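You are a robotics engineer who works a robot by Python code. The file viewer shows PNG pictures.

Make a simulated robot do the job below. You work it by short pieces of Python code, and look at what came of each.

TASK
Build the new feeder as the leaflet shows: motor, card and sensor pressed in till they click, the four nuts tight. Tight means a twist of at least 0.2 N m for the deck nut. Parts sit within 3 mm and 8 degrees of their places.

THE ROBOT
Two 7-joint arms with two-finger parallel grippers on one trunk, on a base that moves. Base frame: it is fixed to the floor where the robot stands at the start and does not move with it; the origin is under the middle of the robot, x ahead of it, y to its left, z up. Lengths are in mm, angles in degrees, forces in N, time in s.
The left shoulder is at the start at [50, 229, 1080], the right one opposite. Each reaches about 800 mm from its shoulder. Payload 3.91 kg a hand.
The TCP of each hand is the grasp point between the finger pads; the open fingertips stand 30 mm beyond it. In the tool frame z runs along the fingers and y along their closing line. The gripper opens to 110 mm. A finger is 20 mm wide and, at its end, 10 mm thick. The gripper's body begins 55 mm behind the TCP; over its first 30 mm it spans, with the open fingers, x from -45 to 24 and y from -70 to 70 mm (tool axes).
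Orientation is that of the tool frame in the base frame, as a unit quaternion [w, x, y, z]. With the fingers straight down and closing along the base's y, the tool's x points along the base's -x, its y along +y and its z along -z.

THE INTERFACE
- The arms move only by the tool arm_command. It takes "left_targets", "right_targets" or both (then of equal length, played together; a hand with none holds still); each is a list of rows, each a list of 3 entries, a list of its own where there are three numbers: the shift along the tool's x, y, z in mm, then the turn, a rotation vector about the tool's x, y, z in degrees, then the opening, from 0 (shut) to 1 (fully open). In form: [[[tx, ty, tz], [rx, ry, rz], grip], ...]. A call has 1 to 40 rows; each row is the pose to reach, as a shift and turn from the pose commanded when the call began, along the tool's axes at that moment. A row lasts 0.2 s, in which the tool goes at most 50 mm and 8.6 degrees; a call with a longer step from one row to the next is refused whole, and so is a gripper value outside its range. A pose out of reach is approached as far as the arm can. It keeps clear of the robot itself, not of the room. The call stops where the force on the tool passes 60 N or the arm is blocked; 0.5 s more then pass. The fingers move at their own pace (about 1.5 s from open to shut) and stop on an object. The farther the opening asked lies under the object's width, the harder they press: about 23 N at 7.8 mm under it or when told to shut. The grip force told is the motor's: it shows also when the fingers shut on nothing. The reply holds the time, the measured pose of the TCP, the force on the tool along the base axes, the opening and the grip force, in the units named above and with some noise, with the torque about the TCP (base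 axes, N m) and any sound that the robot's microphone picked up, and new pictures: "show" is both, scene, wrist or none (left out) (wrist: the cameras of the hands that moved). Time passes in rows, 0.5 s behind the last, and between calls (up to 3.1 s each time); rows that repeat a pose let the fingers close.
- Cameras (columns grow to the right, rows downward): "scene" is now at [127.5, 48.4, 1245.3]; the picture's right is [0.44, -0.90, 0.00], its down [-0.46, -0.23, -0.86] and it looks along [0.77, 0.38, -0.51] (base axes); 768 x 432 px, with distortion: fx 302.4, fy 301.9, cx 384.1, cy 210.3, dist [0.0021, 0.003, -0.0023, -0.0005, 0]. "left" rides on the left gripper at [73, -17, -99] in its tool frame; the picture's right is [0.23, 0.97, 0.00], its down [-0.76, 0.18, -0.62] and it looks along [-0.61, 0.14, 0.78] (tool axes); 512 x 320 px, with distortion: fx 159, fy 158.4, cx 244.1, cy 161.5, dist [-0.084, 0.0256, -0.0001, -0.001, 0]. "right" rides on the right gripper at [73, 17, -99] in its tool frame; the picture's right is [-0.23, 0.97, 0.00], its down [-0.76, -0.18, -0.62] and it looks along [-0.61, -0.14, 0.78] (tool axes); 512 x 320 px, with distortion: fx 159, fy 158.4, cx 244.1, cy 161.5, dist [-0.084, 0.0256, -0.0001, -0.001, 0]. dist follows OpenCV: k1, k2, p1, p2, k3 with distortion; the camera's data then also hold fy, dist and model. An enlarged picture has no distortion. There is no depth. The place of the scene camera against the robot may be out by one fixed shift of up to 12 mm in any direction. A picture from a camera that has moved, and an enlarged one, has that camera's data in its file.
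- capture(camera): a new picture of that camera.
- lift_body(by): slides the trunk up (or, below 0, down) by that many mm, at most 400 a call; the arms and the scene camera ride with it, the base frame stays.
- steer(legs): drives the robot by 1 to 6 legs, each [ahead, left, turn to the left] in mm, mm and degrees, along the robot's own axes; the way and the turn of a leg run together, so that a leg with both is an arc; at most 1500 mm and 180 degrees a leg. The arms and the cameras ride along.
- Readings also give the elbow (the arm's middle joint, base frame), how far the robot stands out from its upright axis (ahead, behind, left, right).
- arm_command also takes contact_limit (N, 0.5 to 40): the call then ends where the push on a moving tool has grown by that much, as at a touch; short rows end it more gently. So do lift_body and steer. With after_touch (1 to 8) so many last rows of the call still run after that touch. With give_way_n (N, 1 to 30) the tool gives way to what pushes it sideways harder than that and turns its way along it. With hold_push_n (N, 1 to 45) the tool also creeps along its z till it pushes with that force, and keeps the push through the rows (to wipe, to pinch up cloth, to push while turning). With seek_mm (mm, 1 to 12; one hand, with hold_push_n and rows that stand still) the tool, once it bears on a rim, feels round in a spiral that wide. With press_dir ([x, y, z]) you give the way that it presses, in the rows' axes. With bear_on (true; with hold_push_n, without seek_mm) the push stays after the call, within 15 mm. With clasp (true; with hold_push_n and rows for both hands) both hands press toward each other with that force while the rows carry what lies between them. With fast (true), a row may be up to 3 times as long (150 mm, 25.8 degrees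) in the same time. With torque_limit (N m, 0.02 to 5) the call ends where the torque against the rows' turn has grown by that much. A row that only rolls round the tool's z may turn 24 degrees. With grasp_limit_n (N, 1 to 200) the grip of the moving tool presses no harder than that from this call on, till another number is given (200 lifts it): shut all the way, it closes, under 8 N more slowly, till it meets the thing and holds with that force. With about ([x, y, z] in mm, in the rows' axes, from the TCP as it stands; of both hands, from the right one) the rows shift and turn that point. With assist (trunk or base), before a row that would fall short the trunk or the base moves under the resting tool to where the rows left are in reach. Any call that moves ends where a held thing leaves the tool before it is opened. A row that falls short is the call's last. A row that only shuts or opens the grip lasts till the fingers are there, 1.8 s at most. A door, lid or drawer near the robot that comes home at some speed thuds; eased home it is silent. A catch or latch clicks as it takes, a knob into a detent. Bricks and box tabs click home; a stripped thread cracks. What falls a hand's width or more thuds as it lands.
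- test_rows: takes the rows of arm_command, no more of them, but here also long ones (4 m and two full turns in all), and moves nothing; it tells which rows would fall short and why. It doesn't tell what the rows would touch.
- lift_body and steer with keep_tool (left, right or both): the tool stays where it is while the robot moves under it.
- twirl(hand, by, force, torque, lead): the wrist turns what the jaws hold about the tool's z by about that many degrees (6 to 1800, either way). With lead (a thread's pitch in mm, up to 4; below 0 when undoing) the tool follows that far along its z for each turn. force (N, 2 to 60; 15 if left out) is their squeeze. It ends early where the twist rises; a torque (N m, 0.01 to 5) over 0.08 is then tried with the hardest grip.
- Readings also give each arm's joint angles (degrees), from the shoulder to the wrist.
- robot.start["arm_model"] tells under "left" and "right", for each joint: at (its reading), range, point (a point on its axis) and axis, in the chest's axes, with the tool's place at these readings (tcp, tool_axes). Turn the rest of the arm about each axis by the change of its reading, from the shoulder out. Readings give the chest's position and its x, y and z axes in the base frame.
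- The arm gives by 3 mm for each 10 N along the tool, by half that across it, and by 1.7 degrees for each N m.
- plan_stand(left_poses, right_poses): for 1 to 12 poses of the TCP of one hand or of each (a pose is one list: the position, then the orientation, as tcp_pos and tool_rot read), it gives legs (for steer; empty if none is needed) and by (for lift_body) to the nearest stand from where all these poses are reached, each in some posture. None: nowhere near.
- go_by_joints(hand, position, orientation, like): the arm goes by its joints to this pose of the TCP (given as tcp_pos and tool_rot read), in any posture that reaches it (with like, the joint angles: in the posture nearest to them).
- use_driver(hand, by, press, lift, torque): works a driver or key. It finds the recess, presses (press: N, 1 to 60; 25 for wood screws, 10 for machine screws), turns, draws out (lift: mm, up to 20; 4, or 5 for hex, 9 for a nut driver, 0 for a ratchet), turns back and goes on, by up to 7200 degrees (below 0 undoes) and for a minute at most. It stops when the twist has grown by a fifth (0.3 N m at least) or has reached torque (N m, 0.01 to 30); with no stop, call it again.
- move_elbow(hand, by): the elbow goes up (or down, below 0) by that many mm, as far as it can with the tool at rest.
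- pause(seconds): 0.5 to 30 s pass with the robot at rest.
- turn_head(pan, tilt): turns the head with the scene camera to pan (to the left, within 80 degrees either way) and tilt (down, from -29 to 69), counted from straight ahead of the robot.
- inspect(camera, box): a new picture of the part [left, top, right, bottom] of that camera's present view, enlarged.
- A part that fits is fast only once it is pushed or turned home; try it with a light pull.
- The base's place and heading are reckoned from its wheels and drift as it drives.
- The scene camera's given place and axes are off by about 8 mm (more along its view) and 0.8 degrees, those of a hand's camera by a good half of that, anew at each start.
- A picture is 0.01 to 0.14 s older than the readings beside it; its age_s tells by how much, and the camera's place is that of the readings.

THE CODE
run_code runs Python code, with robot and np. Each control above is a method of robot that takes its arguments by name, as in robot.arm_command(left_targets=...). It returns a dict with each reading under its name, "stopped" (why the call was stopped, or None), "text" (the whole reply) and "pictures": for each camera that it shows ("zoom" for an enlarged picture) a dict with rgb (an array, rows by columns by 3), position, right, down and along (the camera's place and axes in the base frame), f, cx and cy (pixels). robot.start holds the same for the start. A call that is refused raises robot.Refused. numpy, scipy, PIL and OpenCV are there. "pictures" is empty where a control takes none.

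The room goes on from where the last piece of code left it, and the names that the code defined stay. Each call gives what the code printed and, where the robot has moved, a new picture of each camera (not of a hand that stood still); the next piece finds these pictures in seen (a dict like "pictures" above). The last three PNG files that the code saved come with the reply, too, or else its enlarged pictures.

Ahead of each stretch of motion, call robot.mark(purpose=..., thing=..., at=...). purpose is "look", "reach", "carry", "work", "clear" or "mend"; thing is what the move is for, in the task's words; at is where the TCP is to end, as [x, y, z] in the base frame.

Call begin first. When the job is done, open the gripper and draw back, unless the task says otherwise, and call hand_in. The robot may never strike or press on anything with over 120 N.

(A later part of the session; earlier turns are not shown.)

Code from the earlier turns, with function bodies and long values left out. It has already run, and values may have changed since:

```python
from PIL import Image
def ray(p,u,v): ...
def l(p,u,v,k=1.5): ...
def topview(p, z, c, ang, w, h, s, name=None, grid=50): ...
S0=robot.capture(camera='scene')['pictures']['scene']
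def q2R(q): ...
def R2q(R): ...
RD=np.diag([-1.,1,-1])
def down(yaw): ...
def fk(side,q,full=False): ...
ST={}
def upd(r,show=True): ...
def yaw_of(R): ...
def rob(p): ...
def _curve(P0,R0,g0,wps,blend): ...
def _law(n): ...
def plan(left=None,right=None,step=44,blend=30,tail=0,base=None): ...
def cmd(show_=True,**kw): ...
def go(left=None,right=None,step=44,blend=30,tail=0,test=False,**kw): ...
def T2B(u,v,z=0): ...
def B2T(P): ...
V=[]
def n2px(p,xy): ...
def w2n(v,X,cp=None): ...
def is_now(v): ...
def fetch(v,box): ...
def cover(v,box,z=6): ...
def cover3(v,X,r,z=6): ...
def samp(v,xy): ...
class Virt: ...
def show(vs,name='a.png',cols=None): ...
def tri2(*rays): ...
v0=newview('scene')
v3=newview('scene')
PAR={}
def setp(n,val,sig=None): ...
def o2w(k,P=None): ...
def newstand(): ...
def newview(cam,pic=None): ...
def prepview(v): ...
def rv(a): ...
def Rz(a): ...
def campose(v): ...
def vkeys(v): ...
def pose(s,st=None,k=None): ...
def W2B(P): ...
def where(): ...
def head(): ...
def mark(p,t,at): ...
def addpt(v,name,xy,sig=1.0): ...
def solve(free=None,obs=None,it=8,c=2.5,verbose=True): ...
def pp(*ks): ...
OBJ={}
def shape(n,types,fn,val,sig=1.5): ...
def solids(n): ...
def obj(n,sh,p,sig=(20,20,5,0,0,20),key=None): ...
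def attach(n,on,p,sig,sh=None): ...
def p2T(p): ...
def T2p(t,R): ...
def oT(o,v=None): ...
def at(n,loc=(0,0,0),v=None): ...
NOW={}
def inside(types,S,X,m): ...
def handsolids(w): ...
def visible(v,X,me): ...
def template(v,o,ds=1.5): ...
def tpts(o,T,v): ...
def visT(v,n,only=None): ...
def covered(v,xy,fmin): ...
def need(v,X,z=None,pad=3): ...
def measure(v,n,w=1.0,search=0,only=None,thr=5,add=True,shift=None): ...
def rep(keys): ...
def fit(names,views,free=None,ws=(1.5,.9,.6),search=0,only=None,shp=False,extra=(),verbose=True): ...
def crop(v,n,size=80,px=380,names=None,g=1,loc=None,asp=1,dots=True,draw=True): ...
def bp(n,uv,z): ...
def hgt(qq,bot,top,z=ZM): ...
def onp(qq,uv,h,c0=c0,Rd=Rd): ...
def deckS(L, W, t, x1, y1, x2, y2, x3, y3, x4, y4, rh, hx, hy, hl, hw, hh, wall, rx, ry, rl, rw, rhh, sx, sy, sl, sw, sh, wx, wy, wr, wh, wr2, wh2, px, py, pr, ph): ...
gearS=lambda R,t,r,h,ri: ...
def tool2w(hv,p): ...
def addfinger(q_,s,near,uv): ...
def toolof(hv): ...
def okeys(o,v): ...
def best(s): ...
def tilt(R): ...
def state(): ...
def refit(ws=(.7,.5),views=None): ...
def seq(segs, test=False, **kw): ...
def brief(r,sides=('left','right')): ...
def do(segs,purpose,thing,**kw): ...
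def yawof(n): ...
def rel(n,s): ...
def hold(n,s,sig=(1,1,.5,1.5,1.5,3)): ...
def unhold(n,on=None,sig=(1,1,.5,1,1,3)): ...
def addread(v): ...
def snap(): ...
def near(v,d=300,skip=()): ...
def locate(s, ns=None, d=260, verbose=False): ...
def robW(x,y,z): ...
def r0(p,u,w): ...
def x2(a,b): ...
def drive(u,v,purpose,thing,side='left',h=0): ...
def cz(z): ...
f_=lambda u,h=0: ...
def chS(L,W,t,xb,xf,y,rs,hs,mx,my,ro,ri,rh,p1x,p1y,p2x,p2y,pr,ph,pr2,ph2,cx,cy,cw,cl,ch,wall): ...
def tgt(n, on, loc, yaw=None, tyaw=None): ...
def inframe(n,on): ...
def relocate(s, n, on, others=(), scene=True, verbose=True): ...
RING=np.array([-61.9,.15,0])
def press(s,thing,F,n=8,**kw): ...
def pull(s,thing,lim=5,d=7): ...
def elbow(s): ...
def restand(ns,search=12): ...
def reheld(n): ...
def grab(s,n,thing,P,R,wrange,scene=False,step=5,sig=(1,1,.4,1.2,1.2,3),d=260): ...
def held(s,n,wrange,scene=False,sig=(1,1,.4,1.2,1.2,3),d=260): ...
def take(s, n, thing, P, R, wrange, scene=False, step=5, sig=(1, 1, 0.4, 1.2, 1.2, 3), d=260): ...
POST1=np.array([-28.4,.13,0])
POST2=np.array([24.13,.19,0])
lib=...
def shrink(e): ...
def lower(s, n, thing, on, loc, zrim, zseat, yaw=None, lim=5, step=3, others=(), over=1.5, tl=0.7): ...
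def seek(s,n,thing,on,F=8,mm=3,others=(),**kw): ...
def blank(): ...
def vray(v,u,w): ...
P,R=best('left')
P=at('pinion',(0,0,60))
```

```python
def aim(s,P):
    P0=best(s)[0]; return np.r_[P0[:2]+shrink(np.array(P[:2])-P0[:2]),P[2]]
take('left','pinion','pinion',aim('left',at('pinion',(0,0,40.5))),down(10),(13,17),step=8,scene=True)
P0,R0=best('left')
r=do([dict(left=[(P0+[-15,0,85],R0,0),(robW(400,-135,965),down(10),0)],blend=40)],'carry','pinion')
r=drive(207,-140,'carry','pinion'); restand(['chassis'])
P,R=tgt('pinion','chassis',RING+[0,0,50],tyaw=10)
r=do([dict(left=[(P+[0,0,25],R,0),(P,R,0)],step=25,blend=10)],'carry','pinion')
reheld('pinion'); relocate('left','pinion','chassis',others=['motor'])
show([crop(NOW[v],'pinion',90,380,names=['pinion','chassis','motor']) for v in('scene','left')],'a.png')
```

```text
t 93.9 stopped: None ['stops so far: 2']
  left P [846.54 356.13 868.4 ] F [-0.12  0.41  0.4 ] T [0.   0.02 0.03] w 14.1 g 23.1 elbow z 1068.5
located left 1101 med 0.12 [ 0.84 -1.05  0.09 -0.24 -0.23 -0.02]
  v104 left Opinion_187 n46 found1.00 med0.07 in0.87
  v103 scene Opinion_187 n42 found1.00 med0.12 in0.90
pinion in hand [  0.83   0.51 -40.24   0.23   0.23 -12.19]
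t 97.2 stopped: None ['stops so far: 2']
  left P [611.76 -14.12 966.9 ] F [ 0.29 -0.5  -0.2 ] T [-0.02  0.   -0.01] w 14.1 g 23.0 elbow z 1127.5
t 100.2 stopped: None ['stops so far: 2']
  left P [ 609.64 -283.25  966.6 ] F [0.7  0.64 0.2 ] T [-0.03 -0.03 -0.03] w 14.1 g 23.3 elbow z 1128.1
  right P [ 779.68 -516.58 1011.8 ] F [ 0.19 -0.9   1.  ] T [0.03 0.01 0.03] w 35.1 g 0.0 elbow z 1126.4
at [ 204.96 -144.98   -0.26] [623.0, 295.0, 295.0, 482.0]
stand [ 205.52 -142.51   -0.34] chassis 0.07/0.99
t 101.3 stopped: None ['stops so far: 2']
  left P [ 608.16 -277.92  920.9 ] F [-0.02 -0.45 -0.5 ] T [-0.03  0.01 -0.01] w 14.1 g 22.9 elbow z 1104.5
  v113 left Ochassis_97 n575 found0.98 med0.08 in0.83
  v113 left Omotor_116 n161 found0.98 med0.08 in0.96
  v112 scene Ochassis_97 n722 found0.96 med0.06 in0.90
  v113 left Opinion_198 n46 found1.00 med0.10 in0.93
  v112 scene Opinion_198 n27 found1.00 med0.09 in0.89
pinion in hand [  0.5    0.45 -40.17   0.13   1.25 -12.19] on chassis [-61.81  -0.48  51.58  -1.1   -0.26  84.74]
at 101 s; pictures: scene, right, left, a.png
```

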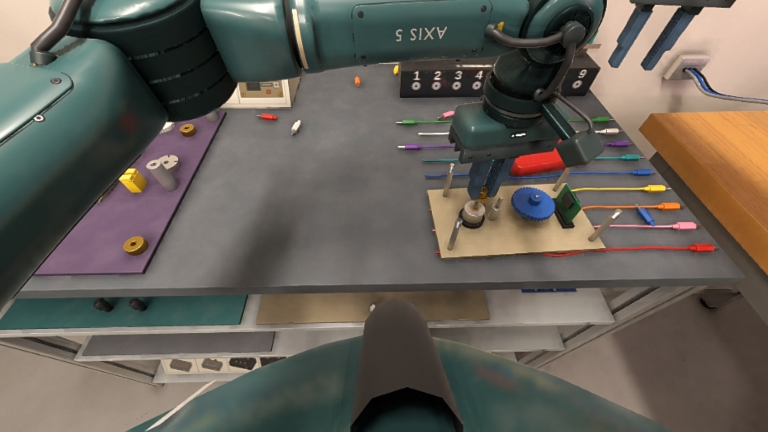

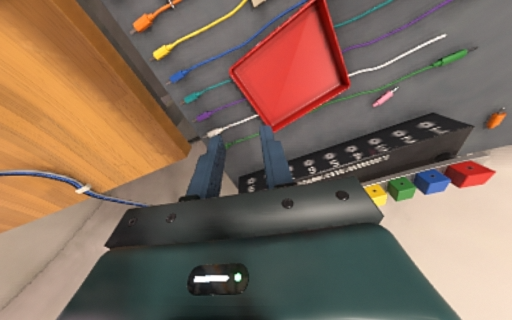

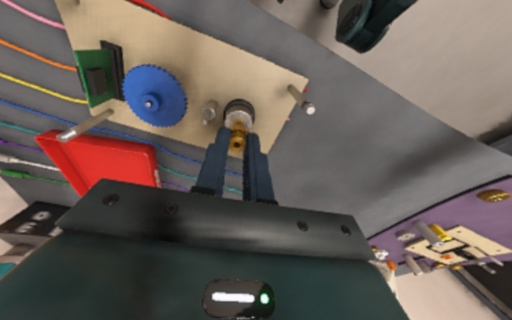

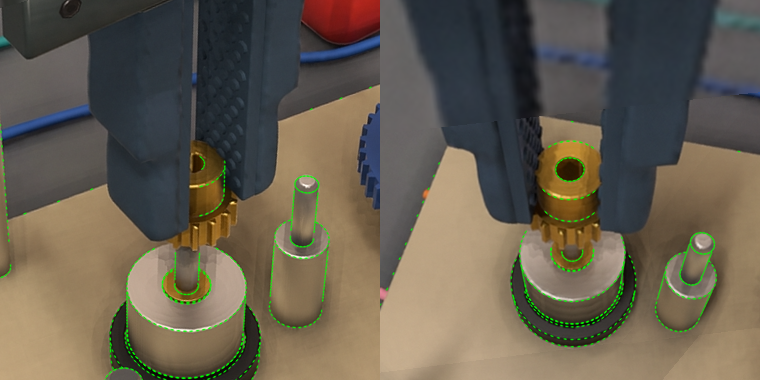

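```python
MS=np.array([-61.97,.14,0])
c=lower('left','pinion','pinion','chassis',MS,43.3,27,tl=0)
if c[2]>35: c=seek('left','pinion','pinion','chassis',F=6,mm=2.5)
show([crop(NOW[v],'pinion',80,340,names=['pinion','chassis','motor']) for v in('scene','left')],'a.png')
```

```text
t 103.9 stopped: stopped in row 11 (left hand): the force on the tool changed by as much as was asked; the commanded pose now lies on the row's line, as far along as the tool got ['stops so far: 2', "stopped in row 11 (left hand): the force on the tool changed by as much as was asked; the commanded pose now lies on the row's line, as far along as the tool got"]
  left P [ 608.12 -278.59  896.6 ] F [0.08 0.98 0.6 ] T [ 0.04 -0.03  0.  ] w 14.1 g 23.0 elbow z 1093.0
pinion in hand [  0.43   0.46 -40.27   0.14   1.65 -12.19] on chassis [-61.5   -0.17  27.56  -1.5   -0.2   84.76]
at 104 s; pictures: scene, left, a.png
```

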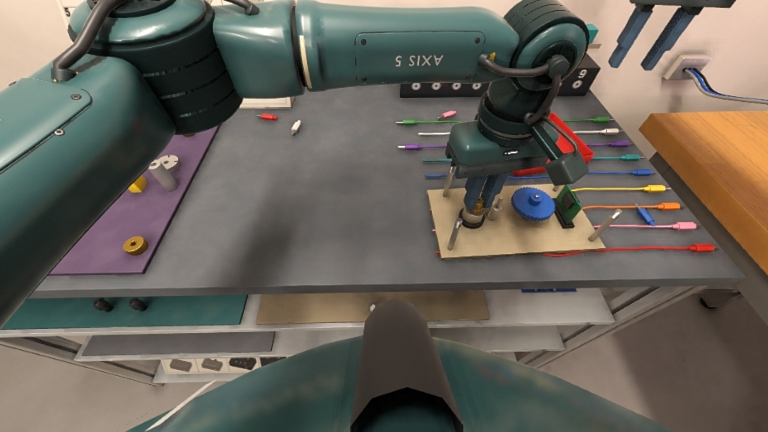

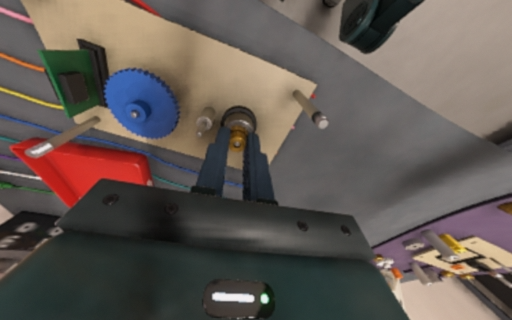

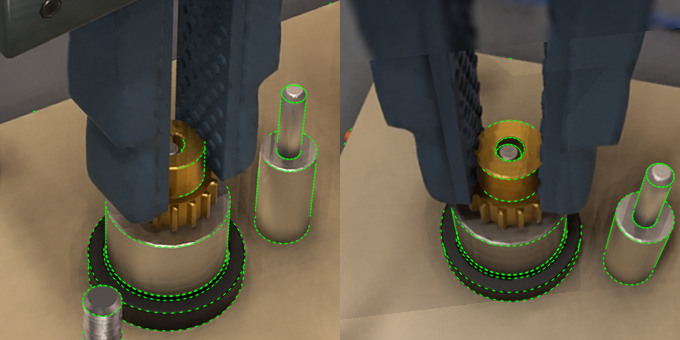

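```python
attach('pinion',OBJ['chassis'],[*MS[:2],27.2,0,0,0],[.3,.3,1,.5,.5,0])
P,R=best('left')
r=do([dict(left=.23),dict(left=[(P+[0,0,60],R,.23),(robW(540,260,975),down(10),.27)])],'clear','pinion')
fit('pinion',[NOW['scene']],extra=['V%d'%NOW['scene']['id']],verbose=False); print(inframe('pinion','chassis'))
r=drive(208,25,'reach','white gear'); restand(['deck','n4','n3','white','sR','chassis'])
P=at('white',(0,0,60))
r=do([dict(left=[(P+[0,0,35],down(10),.27),(P,down(10),.27)],step=36)],'reach','white gear')
locate('left',['white','deck','sB','n3','sBR']); fit('white',[NOW['left'],NOW['scene']],shp=True); print(rel('white','left'),PAR['Dwhite'])
show([crop(NOW[v],'white',80,340) for v in('scene','left')],'a.png')
```

```text
t 107.4 stopped: None ['stops so far: 2']
  left P [748.88 112.76 973.9 ] F [ 0.22 -0.01 -0.6 ] T [-0.03 -0.01  0.06] w 30.2 g 0.0 elbow z 1117.0
[-61.87   0.01  27.41  -0.26   0.    -0.  ]
t 109.8 stopped: None ['stops so far: 2']
  left P [746.   291.57 973.2 ] F [ 0.3  -0.28 -0.4 ] T [ 0.01 -0.   -0.01] w 30.2 g 0.0 elbow z 1114.5
  right P [ 785.03 -335.85 1010.4 ] F [-0.08  0.27 -0.1 ] T [0.01 0.   0.01] w 35.1 g 0.1 elbow z 1125.1
at [209.32  32.06   0.66] [623.0, 295.0, 484.0, 481.0]
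stand [209.31  31.64   0.54] deck 0.09/0.97; n4 0.08/1.00; n3 0.09/1.00; white 0.18/1.00; sR 0.10/0.91; chassis 0.08/0.98
t 111.6 stopped: None ['stops so far: 2']
  left P [846.54 296.32 886.1 ] F [0.73 0.28 0.  ] T [ 0.02 -0.05 -0.01] w 30.2 g 0.1 elbow z 1077.5
located left 1036 med 0.09 [ 1.72 -1.46 -0.94 -0.19 -0.18  0.01]
  v125 left Owhite_50 n82 found1.00 med0.10 in0.94
  v124 scene Owhite_50 n82 found0.98 med0.12 in0.85
[ -0.4    1.85 -58.77   0.34   0.3   -9.96] [22.    8.54  7.99 17.65  3.23]
at 112 s; pictures: scene, right, left, a.png
```

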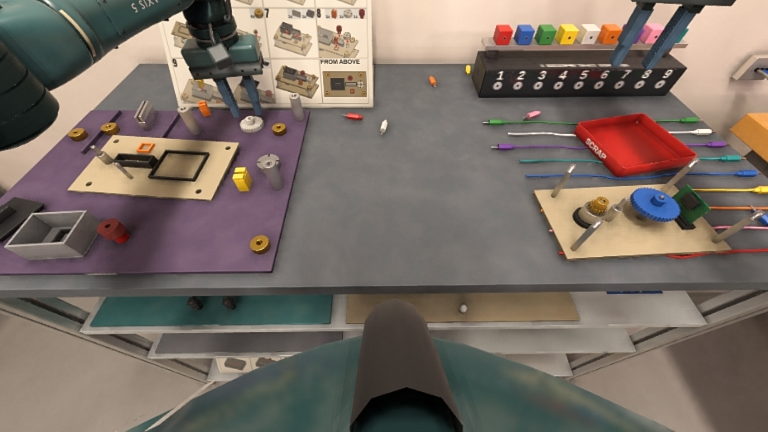

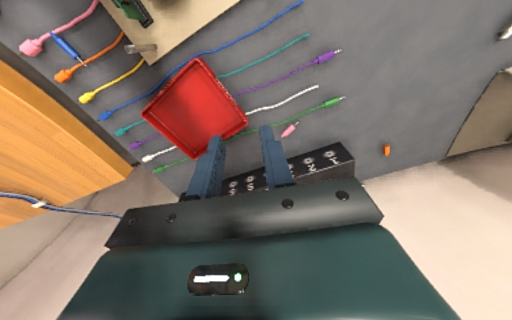

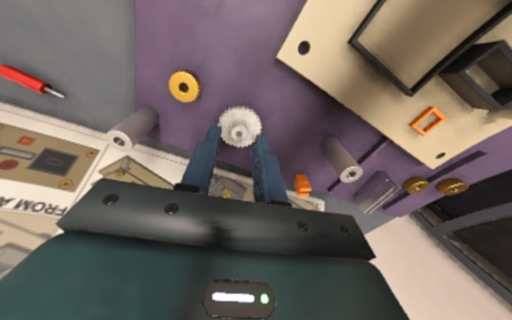

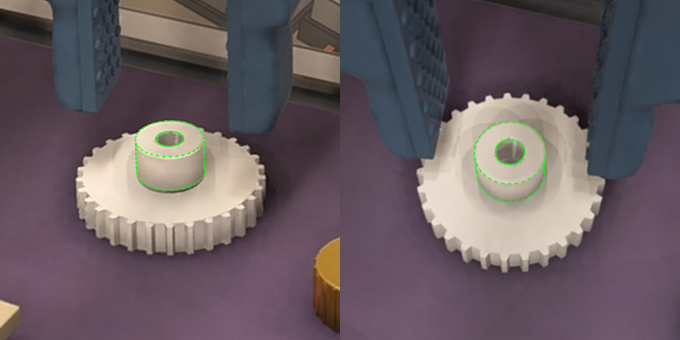

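```python
take('left','white','white gear',aim('left',at('white',(0,0,40.8))),down(10),(13,17),step=8,scene=True,sig=(1,1,.4,.5,.5,3))
P0,R0=best('left')
r=do([dict(left=[(P0+[-15,0,85],R0,0),(robW(400,-135,965),down(35),0)],blend=40)],'carry','white gear')
r=drive(207,-172,'carry','white gear'); restand(['chassis'])
P,R=tgt('white','chassis',POST1+[0,0,53],tyaw=35)
r=do([dict(left=[(P+[0,0,22],R,0),(P,R,0)],step=25,blend=10)],'carry','white gear')
reheld('white'); relocate('left','white','chassis',others=['motor'])
show([crop(NOW[v],'white',90,340,names=['white','chassis','motor']) for v in('scene','left')],'a.png')
```

```text
t 113.3 stopped: None ['stops so far: 2']
  left P [844.85 298.2  866.4 ] F [ 0.6  -0.56 -0.3 ] T [0.01 0.02 0.01] w 14.8 g 22.7 elbow z 1064.9
located left 912 med 0.10 [ 0.9   0.37 -0.62 -0.2  -0.15 -0.08]
  v128 left Owhite_216 n49 found1.00 med0.07 in0.98
  v127 scene Owhite_216 n43 found0.98 med0.11 in0.91
white in hand [  0.08   0.33 -40.21  -0.22  -0.42 -11.36]
t 116.6 stopped: None ['stops so far: 2']
  left P [613.96 -97.73 967.  ] F [-0.46 -0.21 -0.3 ] T [-0.02  0.02  0.02] w 14.8 g 22.7 elbow z 1127.7
t 119.1 stopped: None ['stops so far: 2']
  left P [ 608.04 -305.79  967.2 ] F [-0.25 -0.66  0.  ] T [-0.    0.01 -0.05] w 14.8 g 23.0 elbow z 1127.4
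  right P [ 776.27 -548.14 1010.6 ] F [-0.13  0.18 -1.3 ] T [-0.   -0.02 -0.03] w 35.1 g 0.2 elbow z 1124.4
at [ 202.27 -174.75   -0.46] [623.0, 295.0, 295.0, 481.0]
stand [ 202.24 -173.72   -0.53] chassis 0.08/0.99
t 120.3 stopped: None ['stops so far: 2']
  left P [ 608.76 -312.57  920.3 ] F [-0.07  0.5  -0.5 ] T [-0.04 -0.    0.  ] w 14.8 g 22.8 elbow z 1103.6
  v137 left Ochassis_97 n365 found0.90 med0.18 in0.63
  v137 left Omotor_116 n59 found1.00 med0.18 in0.93
  v136 scene Ochassis_97 n739 found0.99 med0.08 in0.87
  v137 left Owhite_227 n49 found1.00 med0.09 in1.00
  v136 scene Owhite_227 n16 found1.00 med0.03 in0.94
white in hand [  0.05   0.34 -39.57  -0.17  -0.72 -11.36] on chassis [-27.19  -0.64  52.7    0.42  -0.05 110.44]
at 120 s; pictures: scene, right, left, a.png
```

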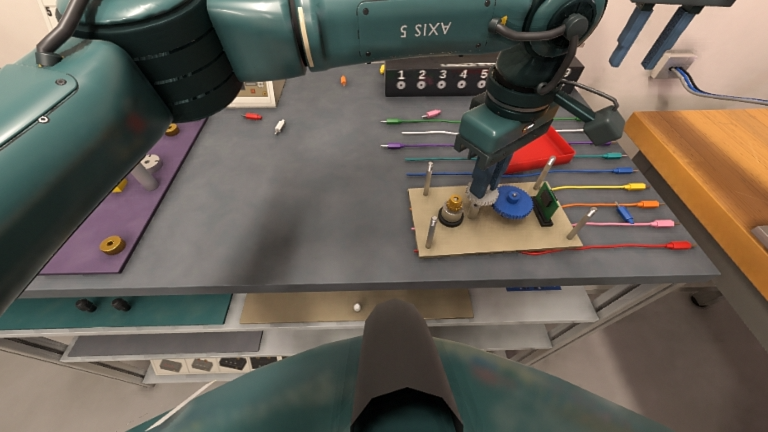

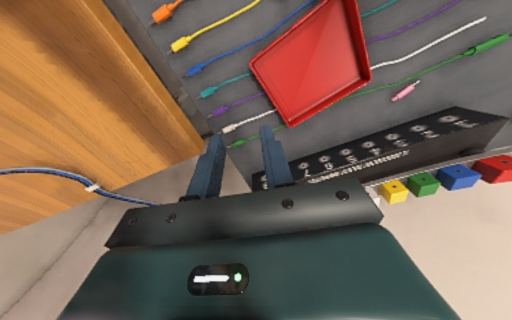

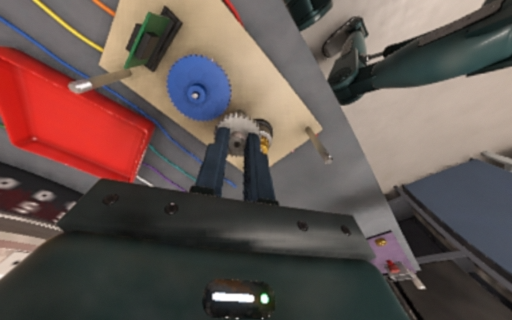

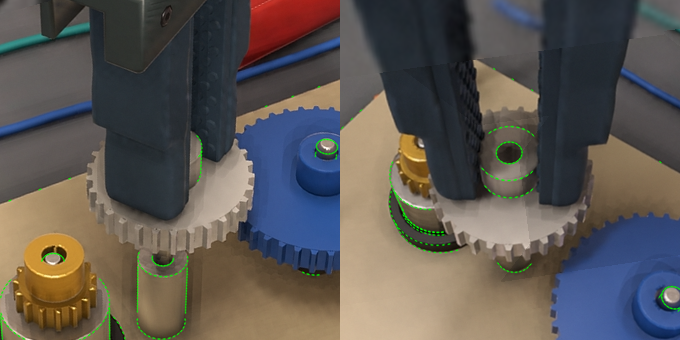

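```python
relocate('left','white','chassis',others=['motor','blue','pinion'])
c=lower('left','white','white gear','chassis',POST1,47.3,27,tl=0,others=['blue'])
if c[2]>42: c=seek('left','white','white gear','chassis',F=6,mm=2.5,others=['blue'])
show([crop(NOW[v],'white',110,400,names=['white','chassis','blue','pinion']) for v in('scene','left')],'a.png')
```

```text
v137 left Ochassis_97 n403 found0.99 med0.10 in0.87
  v137 left Omotor_116 n59 found1.00 med0.07 in0.98
  v137 left Oblue_173 n76 found0.97 med0.13 in0.76
  v137 left Opinion_202 n18 found0.95 med0.18 in0.83
  v136 scene Ochassis_97 n736 found0.99 med0.08 in0.88
  v137 left Owhite_227 n49 found1.00 med0.13 in0.96
  v136 scene Owhite_227 n14 found1.00 med0.03 in1.00
white in hand [  0.47   0.41 -40.32  -0.21  -0.46 -11.36] on chassis [-26.89  -0.42  52.63   0.15  -0.34 110.38]
t 123.5 stopped: stopped in row 12 (left hand): the force on the tool changed by as much as was asked; the commanded pose now lies on the row's line, as far along as the tool got ['stops so far: 2', "stopped in row 12 (left hand): the force on the tool changed by as much as was asked; the commanded pose now lies on the row's line, as far along as the tool got"]
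  left P [ 610.41 -310.87  896.8 ] F [-0.23 -3.53  0.9 ] T [-0.02 -0.02 -0.02] w 14.8 g 23.4 elbow z 1089.7
white in hand [  0.6    0.46 -40.41  -0.12  -0.8  -11.36] on chassis [-28.7    0.36  27.36   0.37  -0.1  110.39]
at 123 s; pictures: scene, left, a.png
```

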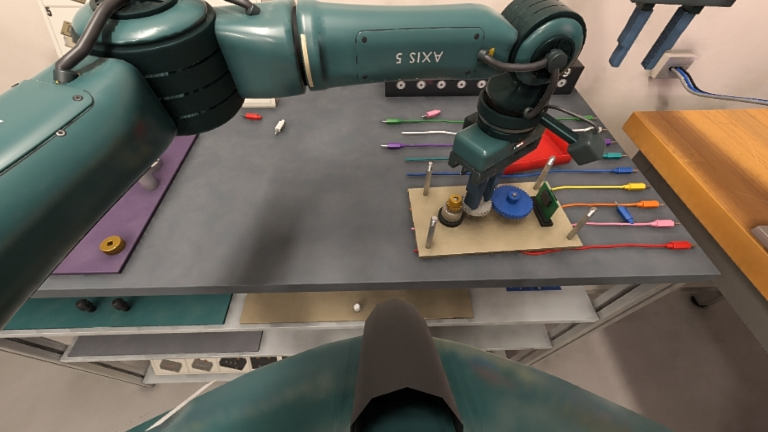

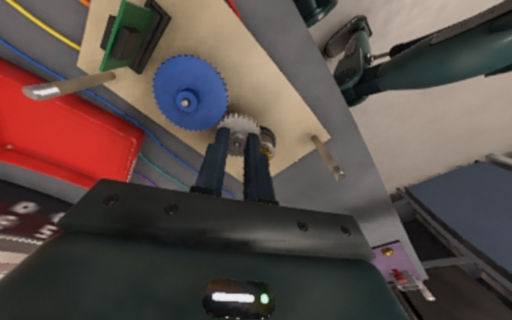

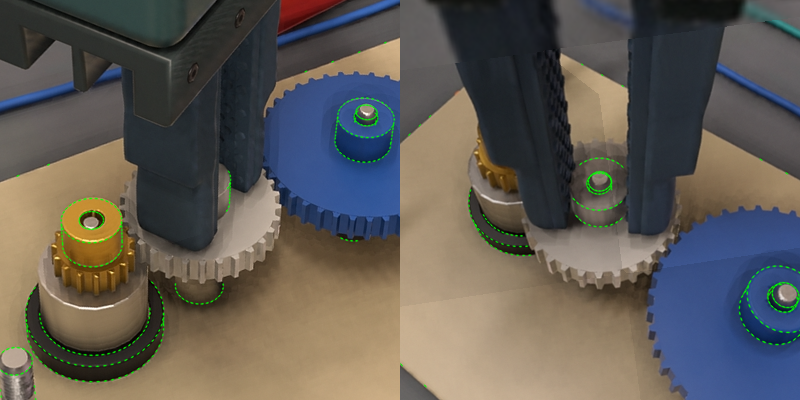

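```python
lib=r'''
BOARD=np.array([310,-690,1110.])
def elbchk(P,R=None,stand=None):
    u,v,h=stand if stand is not None else where(); S=Rz(h)@[50,-229,0]+[u,v,1080]
    W=np.array(P,float)-190*(np.array([0,0,-1.]) if R is None else R[:,2]); d=W-S; L=np.linalg.norm(d); o=np.cross(d,[0,0,1]); o/=np.linalg.norm(o)
    E=S+d/2+o*np.sqrt(max(305**2-L*L/4,0)); pts=[S+(E-S)*t for t in np.linspace(0,1,9)]+[E+(W-E)*t for t in(.2,.4)]
    return E,min(np.hypot(p[0]-BOARD[0],max(p[1]-BOARD[1],0)) for p in pts)-62
def do(segs,purpose,thing,**kw):
    cur=best('right')
    for g in segs:
        if 'right' in g and not np.isscalar(g['right']):
            for w in g['right']:
                for t in(.33,.66,1):
                    E,c=elbchk(cur[0]+(np.array(w[0])-cur[0])*t,w[1]); assert c>22,('elbow',E,c)
                cur=(np.array(w[0],float),w[1])
    assert seq(segs,test=True)
    w=[g[s] for g in segs for s in('left','right') if s in g and not np.isscalar(g[s])]
    mark(purpose,thing,w[-1][-1][0] if w else best([s for s in('left','right') if s in segs[0]][0])[0])
    return seq(segs,**kw)
def drive(u,v,purpose,thing,side='left',h=0):
    u0,v0_,h0=where(); dh=h-h0; d=Rz(-h0-dh/2)@[u-u0,v-v0_,0]
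    P,R=best('right'); Pn=Rz(dh)@(P-[u0,v0_,0])+[u,v-8,0]; E,c=elbchk(Pn,R,(u,v-8,h)); assert c>22,('elbow',E,c)
    P=best(side)[0]; mark(purpose,thing,P+[u-u0,v-v0_,0])
    r=upd(robot.steer(legs=[[float(d[0]),float(d[1]),float(dh)]]),False); newstand(); brief(r,[]); snap(); return r
'''
open('lib11.py','w').write(lib); exec(lib)
print(elbchk(*best('right')),elbow('right'),elbchk([499,-457,1011],None,(209,-209,1)),elbchk([552,-419,999],None,(209,-209,1)))
attach('white',OBJ['chassis'],[*POST1[:2],27.2,0,0,0],[.3,.3,1,.5,.5,0])
P,R=best('left')
r=do([dict(left=.22),dict(left=[(P+[0,0,60],R,.22),(robW(530,285,985),down(12),.33)])],'clear','white gear')
fit(['white','pinion','blue'],[NOW['scene']],extra=['V%d'%NOW['scene']['id']],verbose=False); print([inframe(n,'chassis') for n in('pinion','white','blue')])
show([crop(NOW['scene'],'chassis',200,700,asp=.55,draw=False)],'b.png')
r=drive(208,115,'reach','spacers'); restand(['deck','n4','n3','sR','sB','sBR','chassis'])
Pl=at('sB',(0,0,93)); Pr=at('sR',(0,0,93))
r=do([dict(left=[(Pl+[0,0,30],down(12),.33),(Pl,down(12),.33)],right=[(Pr+[0,-30,50],down(-10),.33),(Pr,down(-10),.33)])],'reach','spacers')
for s,n in(('left','sB'),('right','sR')): locate(s); fit(n,[NOW[s],NOW['scene']]); print(rel(n,s))
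show([crop(NOW[v],n,90,300) for v,n in(('scene','sB'),('left','sB'),('scene','sR'),('right','sR'))],'a.png')
```

```text
(array([ 481.47, -593.01, 1140.07]), np.float64(121.72163925133955)) [ 494.92 -593.99 1127.5 ] (array([ 357.92, -720.56, 1140.5 ]), np.float64(-25.61475778173638)) (array([ 423.92, -690.38, 1134.5 ]), np.float64(34.905925744584096))
t 127.2 stopped: None ['stops so far: 2']
  left P [732.74 107.46 986.2 ] F [-0.76  0.08  0.9 ] T [ 0.01 -0.05 -0.02] w 37.0 g 0.0 elbow z 1112.2
[array([-61.75,   0.13,  27.22,  -0.23,   0.1 ,  -0.  ]), array([-28.73,   0.3 ,  26.54,  -0.81,   0.15,  -0.  ]), array([23.97,  0.08, 27.19,  0.49, -0.05, -0.  ])]
t 130.3 stopped: None ['stops so far: 2']
stand [214.31 112.77   0.05] deck 0.08/0.99; n4 0.11/1.00; n3 0.07/1.00; sR 0.06/1.00; sB 0.11/0.97; sBR 0.16/1.00; chassis 0.09/0.98
t 133.5 stopped: None ['stops so far: 2']
  left P [823.36 402.85 920.  ] F [ 0.81 -1.02  0.1 ] T [0.   0.02 0.03] w 37.0 g 0.1 elbow z 1089.5
  right P [678.66 211.71 919.2 ] F [-0.67  0.03  0.2 ] T [ 0.02 -0.03  0.04] w 35.1 g 0.1 elbow z 1095.0
located left 1322 med 0.13 [ 1.54  1.15 -0.1   0.1   0.02 -0.05]
  v149 left OsB_38 n121 found0.99 med0.04 in0.93
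  v148 scene OsB_38 n123 found0.99 med0.10 in0.91
[  1.05  -0.06 -92.34   0.23  -0.2  -11.73]
located right 400 med 0.10 [-0.39 -0.53  0.45 -0.04  0.23 -0.03]
  v150 right OsR_39 n122 found1.00 med0.10 in0.98
  v148 scene OsR_39 n123 found1.00 med0.09 in0.97
[  0.5   -0.81 -91.54  -0.15  -0.13   9.81]
at 133 s; pictures: scene, right, left, b.png, a.png
```

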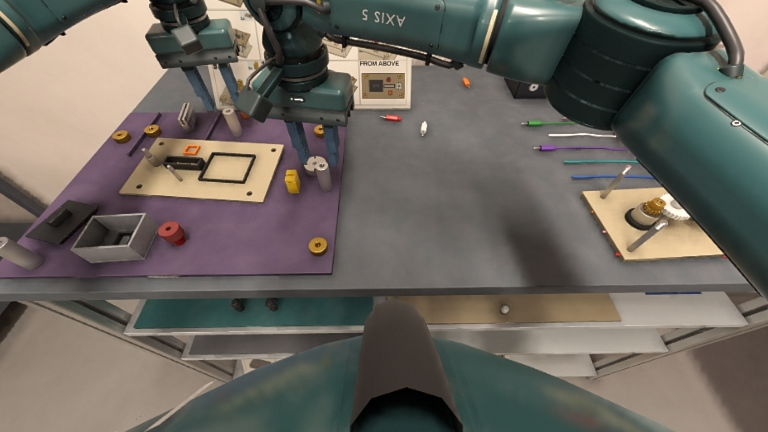

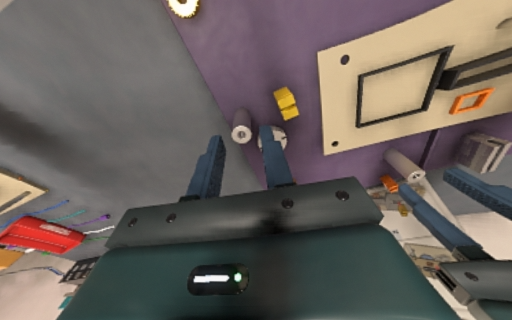

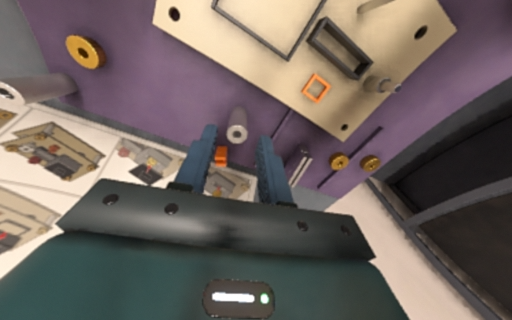

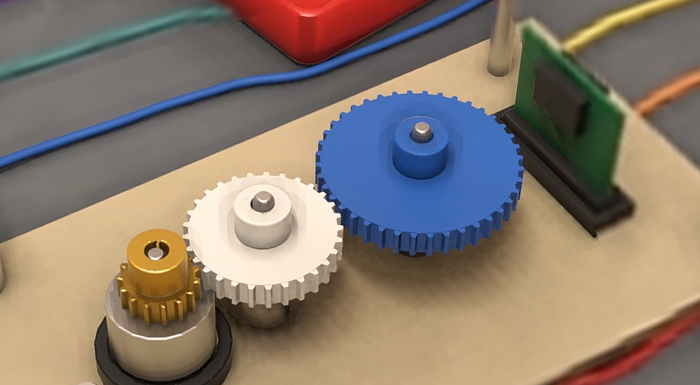

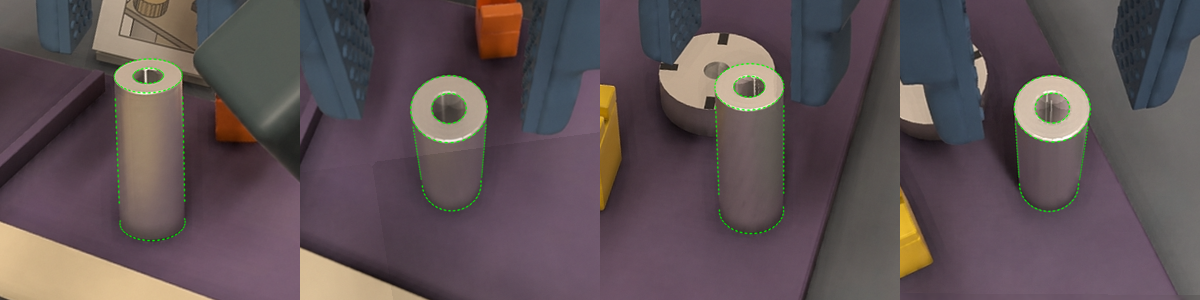

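```python
def take2(L,Rr,thing,wl,wr,step=10,scene=True,sig=(1,1,.4,1.2,1.2,3)):
    r=do([dict(left=[(aim('left',L[1]),L[2],None)],right=[(aim('right',Rr[1]),Rr[2],None)],step=step),dict(left=0,right=0,n=2)],'reach',thing)
    assert r['stopped'] is None
    held('left',L[0],wl,scene,sig); held('right',Rr[0],wr,scene,sig)
take2(('sB',at('sB',(0,0,55)),down(12)),('sR',at('sR',(0,0,55)),down(-10)),'spacers',(17,21),(17,21))
STUD=dict(FL=np.array([-105,-50.04,0]),FR=np.array([105,-50.04,0]),BL=np.array([-93,50.04,0]),BR=np.array([93,50.04,0]))
print({k:at('chassis',p) for k,p in STUD.items()})
Pl,Rl=best('left');Pr,Rr=best('right')
r=do([dict(left=[(Pl+[-15,0,85],Rl,0),(robW(480,120,985),down(12),0),(robW(350,-165,985),down(12),0)],right=[(Pr+[0,0,85],Rr,0),(robW(420,-300,985),down(-10),0),(robW(420,-440,985),down(-10),0)],blend=40)],'carry','spacers')
r=drive(205,-66,'carry','spacers'); restand(['chassis']); print(elbow('right'))
P,R=tgt('sB','chassis',STUD['FL']+[0,0,76],tyaw=12)
r=do([dict(left=[(P+[0,0,15],R,0),(P,R,0)],step=20,blend=10)],'carry','spacer')
reheld('sB'); relocate('left','sB','chassis',others=['motor','blue'])
show([crop(NOW[v],'sB',110,380,names=['sB','chassis']) for v in('scene','left')],'a.png')
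```

```text
t 135.8 stopped: None ['stops so far: 2']
  left P [825.59 400.09 881.8 ] F [ 0.24 -0.59 -0.1 ] T [-0.03 -0.01 -0.02] w 18.9 g 22.8 elbow z 1070.5
  right P [681.09 211.93 884.4 ] F [-0.13  0.18 -0.6 ] T [ 0.   -0.04  0.  ] w 18.0 g 22.7 elbow z 1077.6
located left 1257 med 0.13 [-0.29  0.68 -1.02 -0.07 -0.1  -0.02]
  v152 left OsB_245 n73 found1.00 med0.06 in0.95
  v151 scene OsB_245 n73 found0.99 med0.16 in0.86
sB in hand [  0.37   0.58 -54.78   0.11   0.05 -14.51]
located right 709 med 0.08 [-0.65 -0.33  0.11 -0.04  0.15  0.11]
  v153 right OsR_246 n69 found1.00 med0.05 in0.96
  v151 scene OsR_246 n61 found1.00 med0.14 in0.90
sR in hand [ -0.52   0.14 -56.36   0.04   0.69  10.28]
{'FL': array([ 555.27, -237.91,  828.77]), 'FR': array([ 567.08, -447.57,  828.92]), 'BL': array([ 655.87, -244.26,  828.7 ]), 'BR': array([ 666.33, -429.96,  828.83])}
t 139.7 stopped: None ['stops so far: 2']
  left P [566.63 -50.39 987.9 ] F [ 1.01 -0.44 -0.4 ] T [ 0.01  0.   -0.01] w 18.6 g 23.1 elbow z 1139.7
  right P [ 633.31 -328.03  985.9 ] F [ 0.56 -0.43 -0.5 ] T [-0.04  0.03 -0.03] w 18.0 g 22.6 elbow z 1090.2
t 141.9 stopped: None ['stops so far: 2']
stand [198.95 -60.11   0.21] chassis 0.09/0.99
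[ 350.82 -581.13 1092.2 ]
t 143.2 stopped: None ['stops so far: 2']
  left P [ 554.94 -238.67  959.3 ] F [ 0.56 -0.43 -0.3 ] T [-0.03 -0.01 -0.01] w 18.6 g 23.3 elbow z 1126.2
  v161 left Ochassis_97 n474 found0.97 med0.11 in0.91
  v161 left Omotor_116 n119 found0.94 med0.11 in0.97
  v161 left Oblue_173 n74 found0.97 med0.08 in0.89
  v160 scene Ochassis_97 n602 found0.98 med0.09 in0.87
  v161 left OsB_257 n70 found1.00 med0.06 in0.96
  v160 scene OsB_257 n53 found1.00 med0.04 in0.91
sB in hand [ -0.1    0.54 -54.57   0.1    0.46 -14.51] on chassis [-103.78  -49.97   77.05   -0.12    0.     84.17]
at 143 s; pictures: scene, right, left, a.png
```

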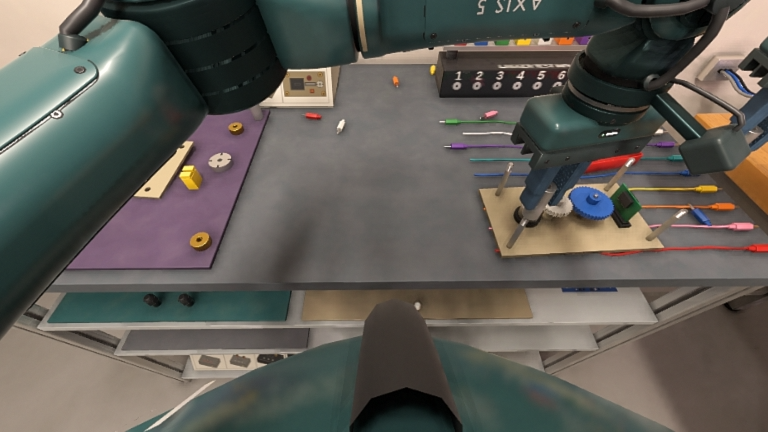

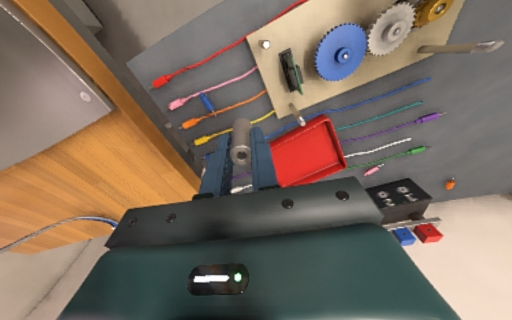

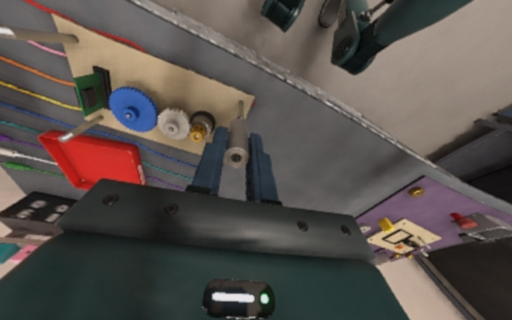

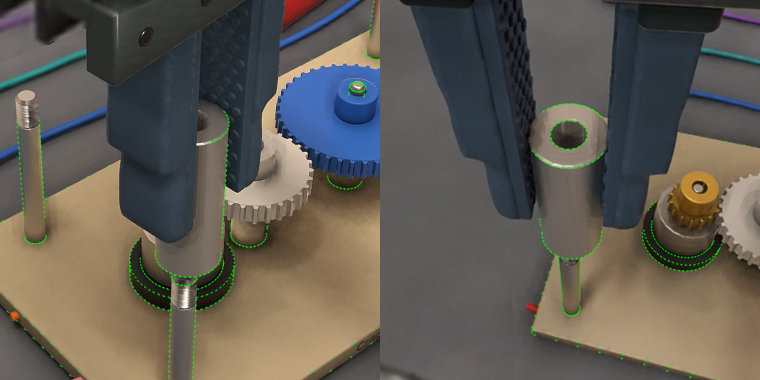

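```python
def put(s,n,thing,on,loc,zrim,zseat,others=(),yaw=None,step=3,F=6,mm=2.5,tl=0,lim=5):
    c=lower(s,n,thing,on,loc,zrim,zseat,yaw=yaw,tl=tl,others=others,step=step,lim=lim)
    if c[2]>zrim-3 and c[2]>zseat+2: c=seek(s,n,thing,on,F=F,mm=mm,others=others)
    return c
c=put('left','sB','spacer','chassis',STUD['FL'],68.5,0,others=['motor','blue'],step=5,lim=6)
show([crop(NOW[v],'sB',100,300,names=['sB','chassis']) for v in('scene','left')],'a.png')
```

```text
t 147.0 stopped: None ['stops so far: 2']
  left P [ 556.25 -238.38  883.9 ] F [0.18 0.13 5.5 ] T [ 0.05 -0.04  0.01] w 18.6 g 22.3 elbow z 1086.8
sB in hand [ -0.07   0.47 -54.58   0.05   0.45 -14.51] on chassis [-104.77  -50.34    0.32   -0.05   -0.02   84.18]
at 147 s; pictures: scene, left, a.png
```

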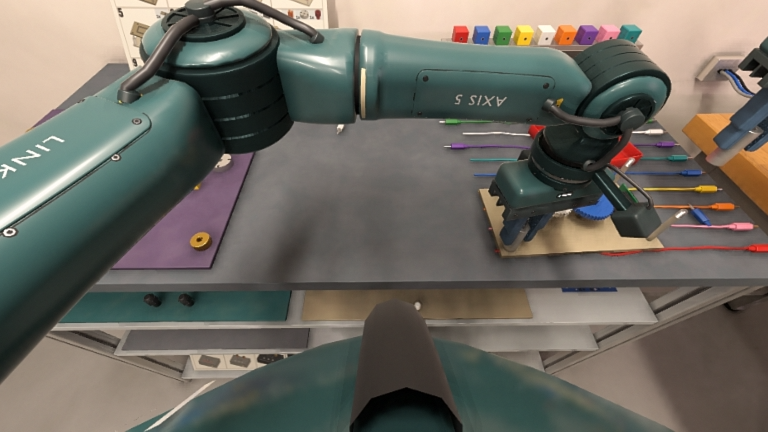

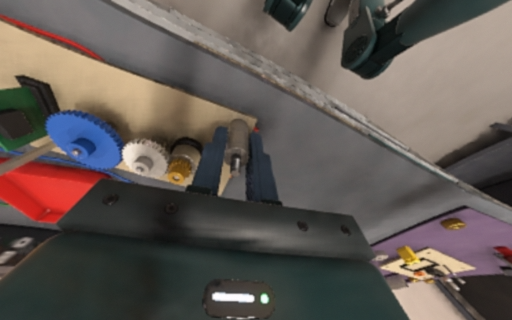

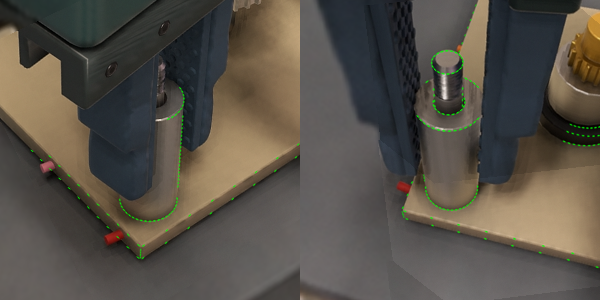

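```python
def seat(n,on,loc,yaw=0,sy=0): attach(n,OBJ[on],[*loc,0,0,yaw],[.4,.4,.6,.4,.4,sy])
seat('sB','chassis',STUD['FL'])
P0,R0=best('left'); P,R=tgt('sR','chassis',STUD['FR']+[0,0,76],tyaw=-10); print(elbchk(P,R))
r=do([dict(left=.3),dict(left=[(P0+[0,0,75],R0,.3),(robW(345,195,990),down(10),.33)],right=[(P+[0,0,20],R,0),(P,R,0)])],'carry','spacer')
print(elbow('right'))
reheld('sR'); relocate('right','sR','chassis',others=['card','blue'],verbose=False)
c=put('right','sR','spacer','chassis',STUD['FR'],68.5,0,others=['card','blue'],step=5,lim=6); print(elbow('right'))
show([crop(NOW[v],'sR',100,300,names=['sR','chassis']) for v in('scene','right')],'a.png')
```

```text
(array([ 297.14, -588.41, 1115.64]), np.float64(40.400418751250726))
t 151.1 stopped: None ['stops so far: 2']
  left P [545.  138.  985.7] F [0.14 0.04 0.5 ] T [-0.   -0.02 -0.01] w 35.4 g 0.0 elbow z 1109.7
  right P [ 567.24 -448.28  961.1 ] F [-0.25 -0.66 -0.8 ] T [-0.01  0.   -0.01] w 18.0 g 23.2 elbow z 1084.5
[ 309.96 -591.22 1084.5 ]
sR in hand [ -0.12   0.02 -56.62  -0.03   0.53  10.28] on chassis [105.2  -49.01  74.21   0.31   0.08  87.04]
t 153.0 stopped: stopped in row 7 (right hand): the force on the tool changed by as much as was asked; the commanded pose now lies on the row's line, as far along as the tool got ['stops so far: 2', "stopped in row 7 (right hand): the force on the tool changed by as much as was asked; the commanded pose now lies on the row's line, as far along as the tool got"]
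  right P [ 565.45 -448.18  943.7 ] F [-0.44  0.24  0.9 ] T [ 0.01 -0.05  0.01] w 18.0 g 23.6 elbow z 1081.4
sR in hand [ -0.13   0.02 -56.62  -0.04   0.56  10.28] on chassis [105.93 -50.34  56.77   0.35   0.11  87.03]
[ 303.8  -595.76 1081.4 ]
at 153 s; pictures: scene, right, left, a.png
```

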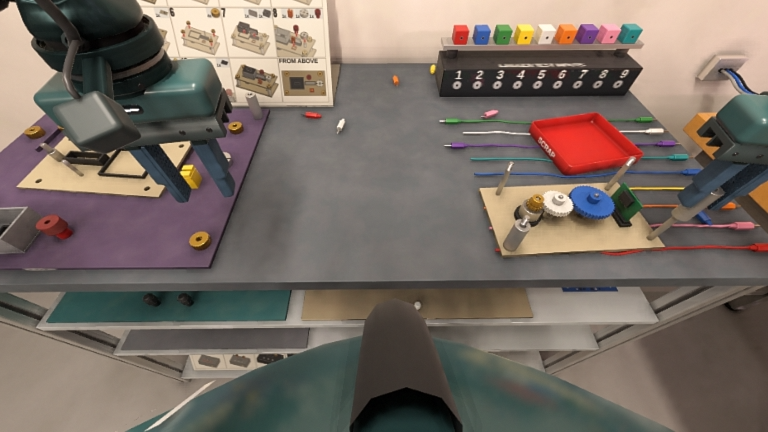

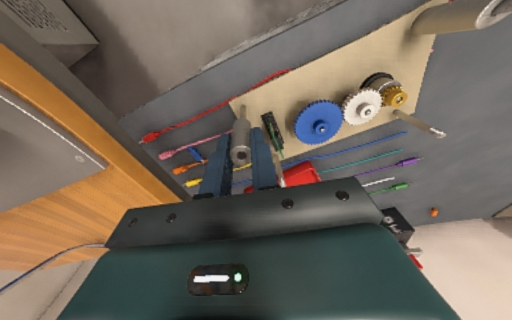

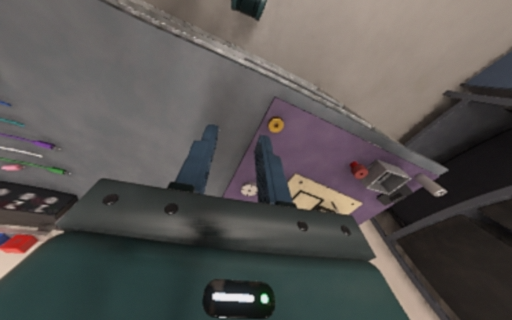

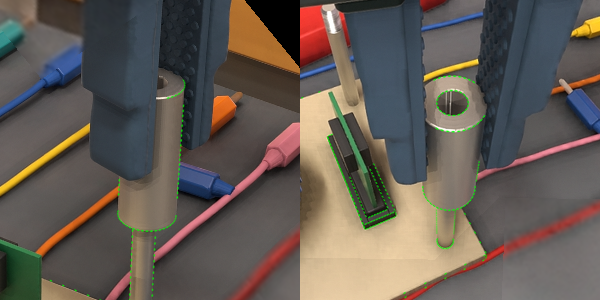

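```python
c=lower('right','sR','spacer','chassis',STUD['FR'],55.5,0,tl=0,others=['card','blue'],step=5,lim=6); print(elbow('right'))
show([crop(NOW[v],'sR',100,300,names=['sR','chassis']) for v in('scene','right')],'a.png')
```

```text
t 156.0 stopped: None ['stops so far: 2']
  right P [ 567.09 -446.93  884.7 ] F [ 2.95 -2.31  2.8 ] T [-0.01  0.    0.02] w 18.0 g 23.6 elbow z 1076.5
sR in hand [ -0.13   0.01 -56.65  -0.04   0.58  10.28] on chassis [104.69 -49.45  -0.18   0.4    0.03  87.03]
[ 300.43 -595.22 1076.5 ]
at 156 s; pictures: scene, right, a.png
```

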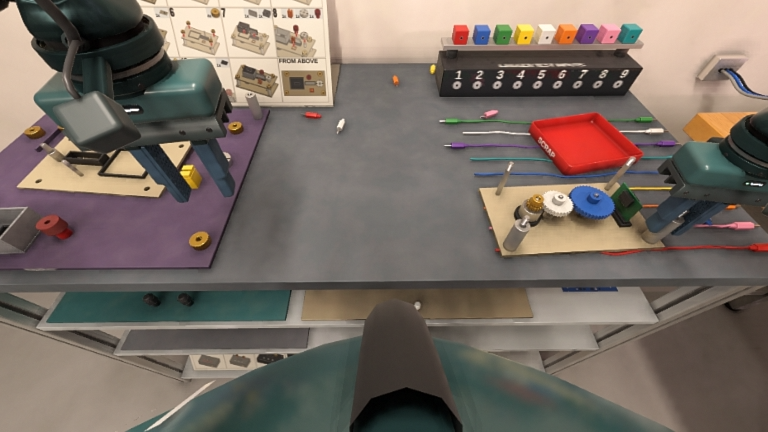

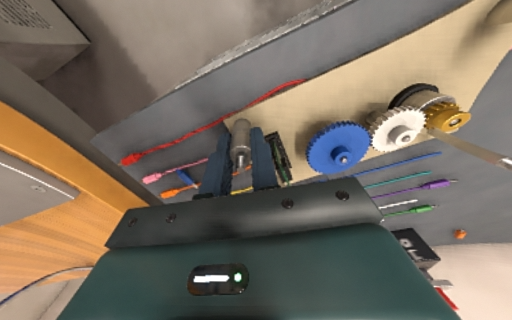

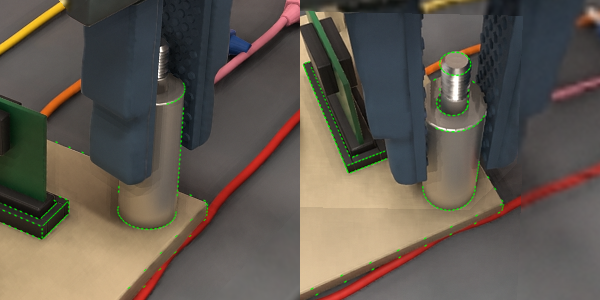

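```python
def lean(yaw,th): return Rz(yaw)@rv([0,-th,0])@RD
def gp(G,R,d=15): return np.array(G,float)-d*R[:,2]
seat('sR','chassis',STUD['FR'])
P0,R0=best('right')
r=do([dict(right=.3),dict(right=[(P0+[0,0,75],R0,.3),(robW(560,-205,985),lean(0,12),.33)])],'clear','spacer')
r=drive(205,410,'reach','spacers'); restand(['deck','n4','n3','sFL','sBR','hopper'])
Rr=lean(0,12); Pl=at('sFL',(0,0,93)); Pr=gp(at('sBR',(0,0,40)),Rr)+[0,0,40]
r=do([dict(left=[(Pl+[0,0,30],down(10),.33),(Pl,down(10),.33)],right=[(Pr+[-10,0,30],Rr,.33),(Pr,Rr,.33)],step=36)],'reach','spacers')
for s,n in(('left','sFL'),('right','sBR')): locate(s,d=300); fit(n,[NOW[s],NOW['scene']]); print(rel(n,s))
show([crop(NOW[v],n,90,300) for v,n in(('scene','sFL'),('left','sFL'),('scene','sBR'),('right','sBR'))],'a.png')
```

```text
t 159.3 stopped: None ['stops so far: 2']
  right P [ 761.44 -263.51  984.  ] F [-0.75  0.3  -0.1 ] T [ 0.02 -0.03  0.  ] w 36.3 g 0.0 elbow z 1098.8
t 164.2 stopped: None ['stops so far: 2']
stand [204.48 423.07   0.53] deck 0.06/0.97; n4 0.10/1.00; n3 0.09/1.00; sFL 0.03/1.00; sBR 0.10/1.00; hopper 0.05/0.96
t 165.8 stopped: None ['stops so far: 2']
  left P [536.47 596.39 921.3 ] F [0.47 0.65 0.  ] T [-0.03 -0.04  0.01] w 35.4 g 0.1 elbow z 1078.9
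  right P [866.92 207.79 922.9 ] F [ 0.14  0.26 -0.2 ] T [0.   0.01 0.  ] w 36.3 g 0.1 elbow z 1076.2
located left 902 med 0.06 [ 0.31  0.55 -0.69 -0.05  0.02 -0.09]
  v182 left OsFL_37 n121 found1.00 med0.03 in0.98
  v181 scene OsFL_37 n120 found1.00 med0.02 in0.98
[  0.64  -0.47 -93.7    0.03  -0.11 -10.13]
located right 403 med 0.10 [-0.22 -0.74 -1.52  0.02  0.27  0.1 ]
  v183 right OsBR_40 n122 found1.00 med0.05 in0.95
  v181 scene OsBR_40 n123 found0.99 med0.10 in0.93
[-15.43  -1.1  -94.18  -0.24  11.89  -0.38]
at 166 s; pictures: scene, right, left, a.png
```

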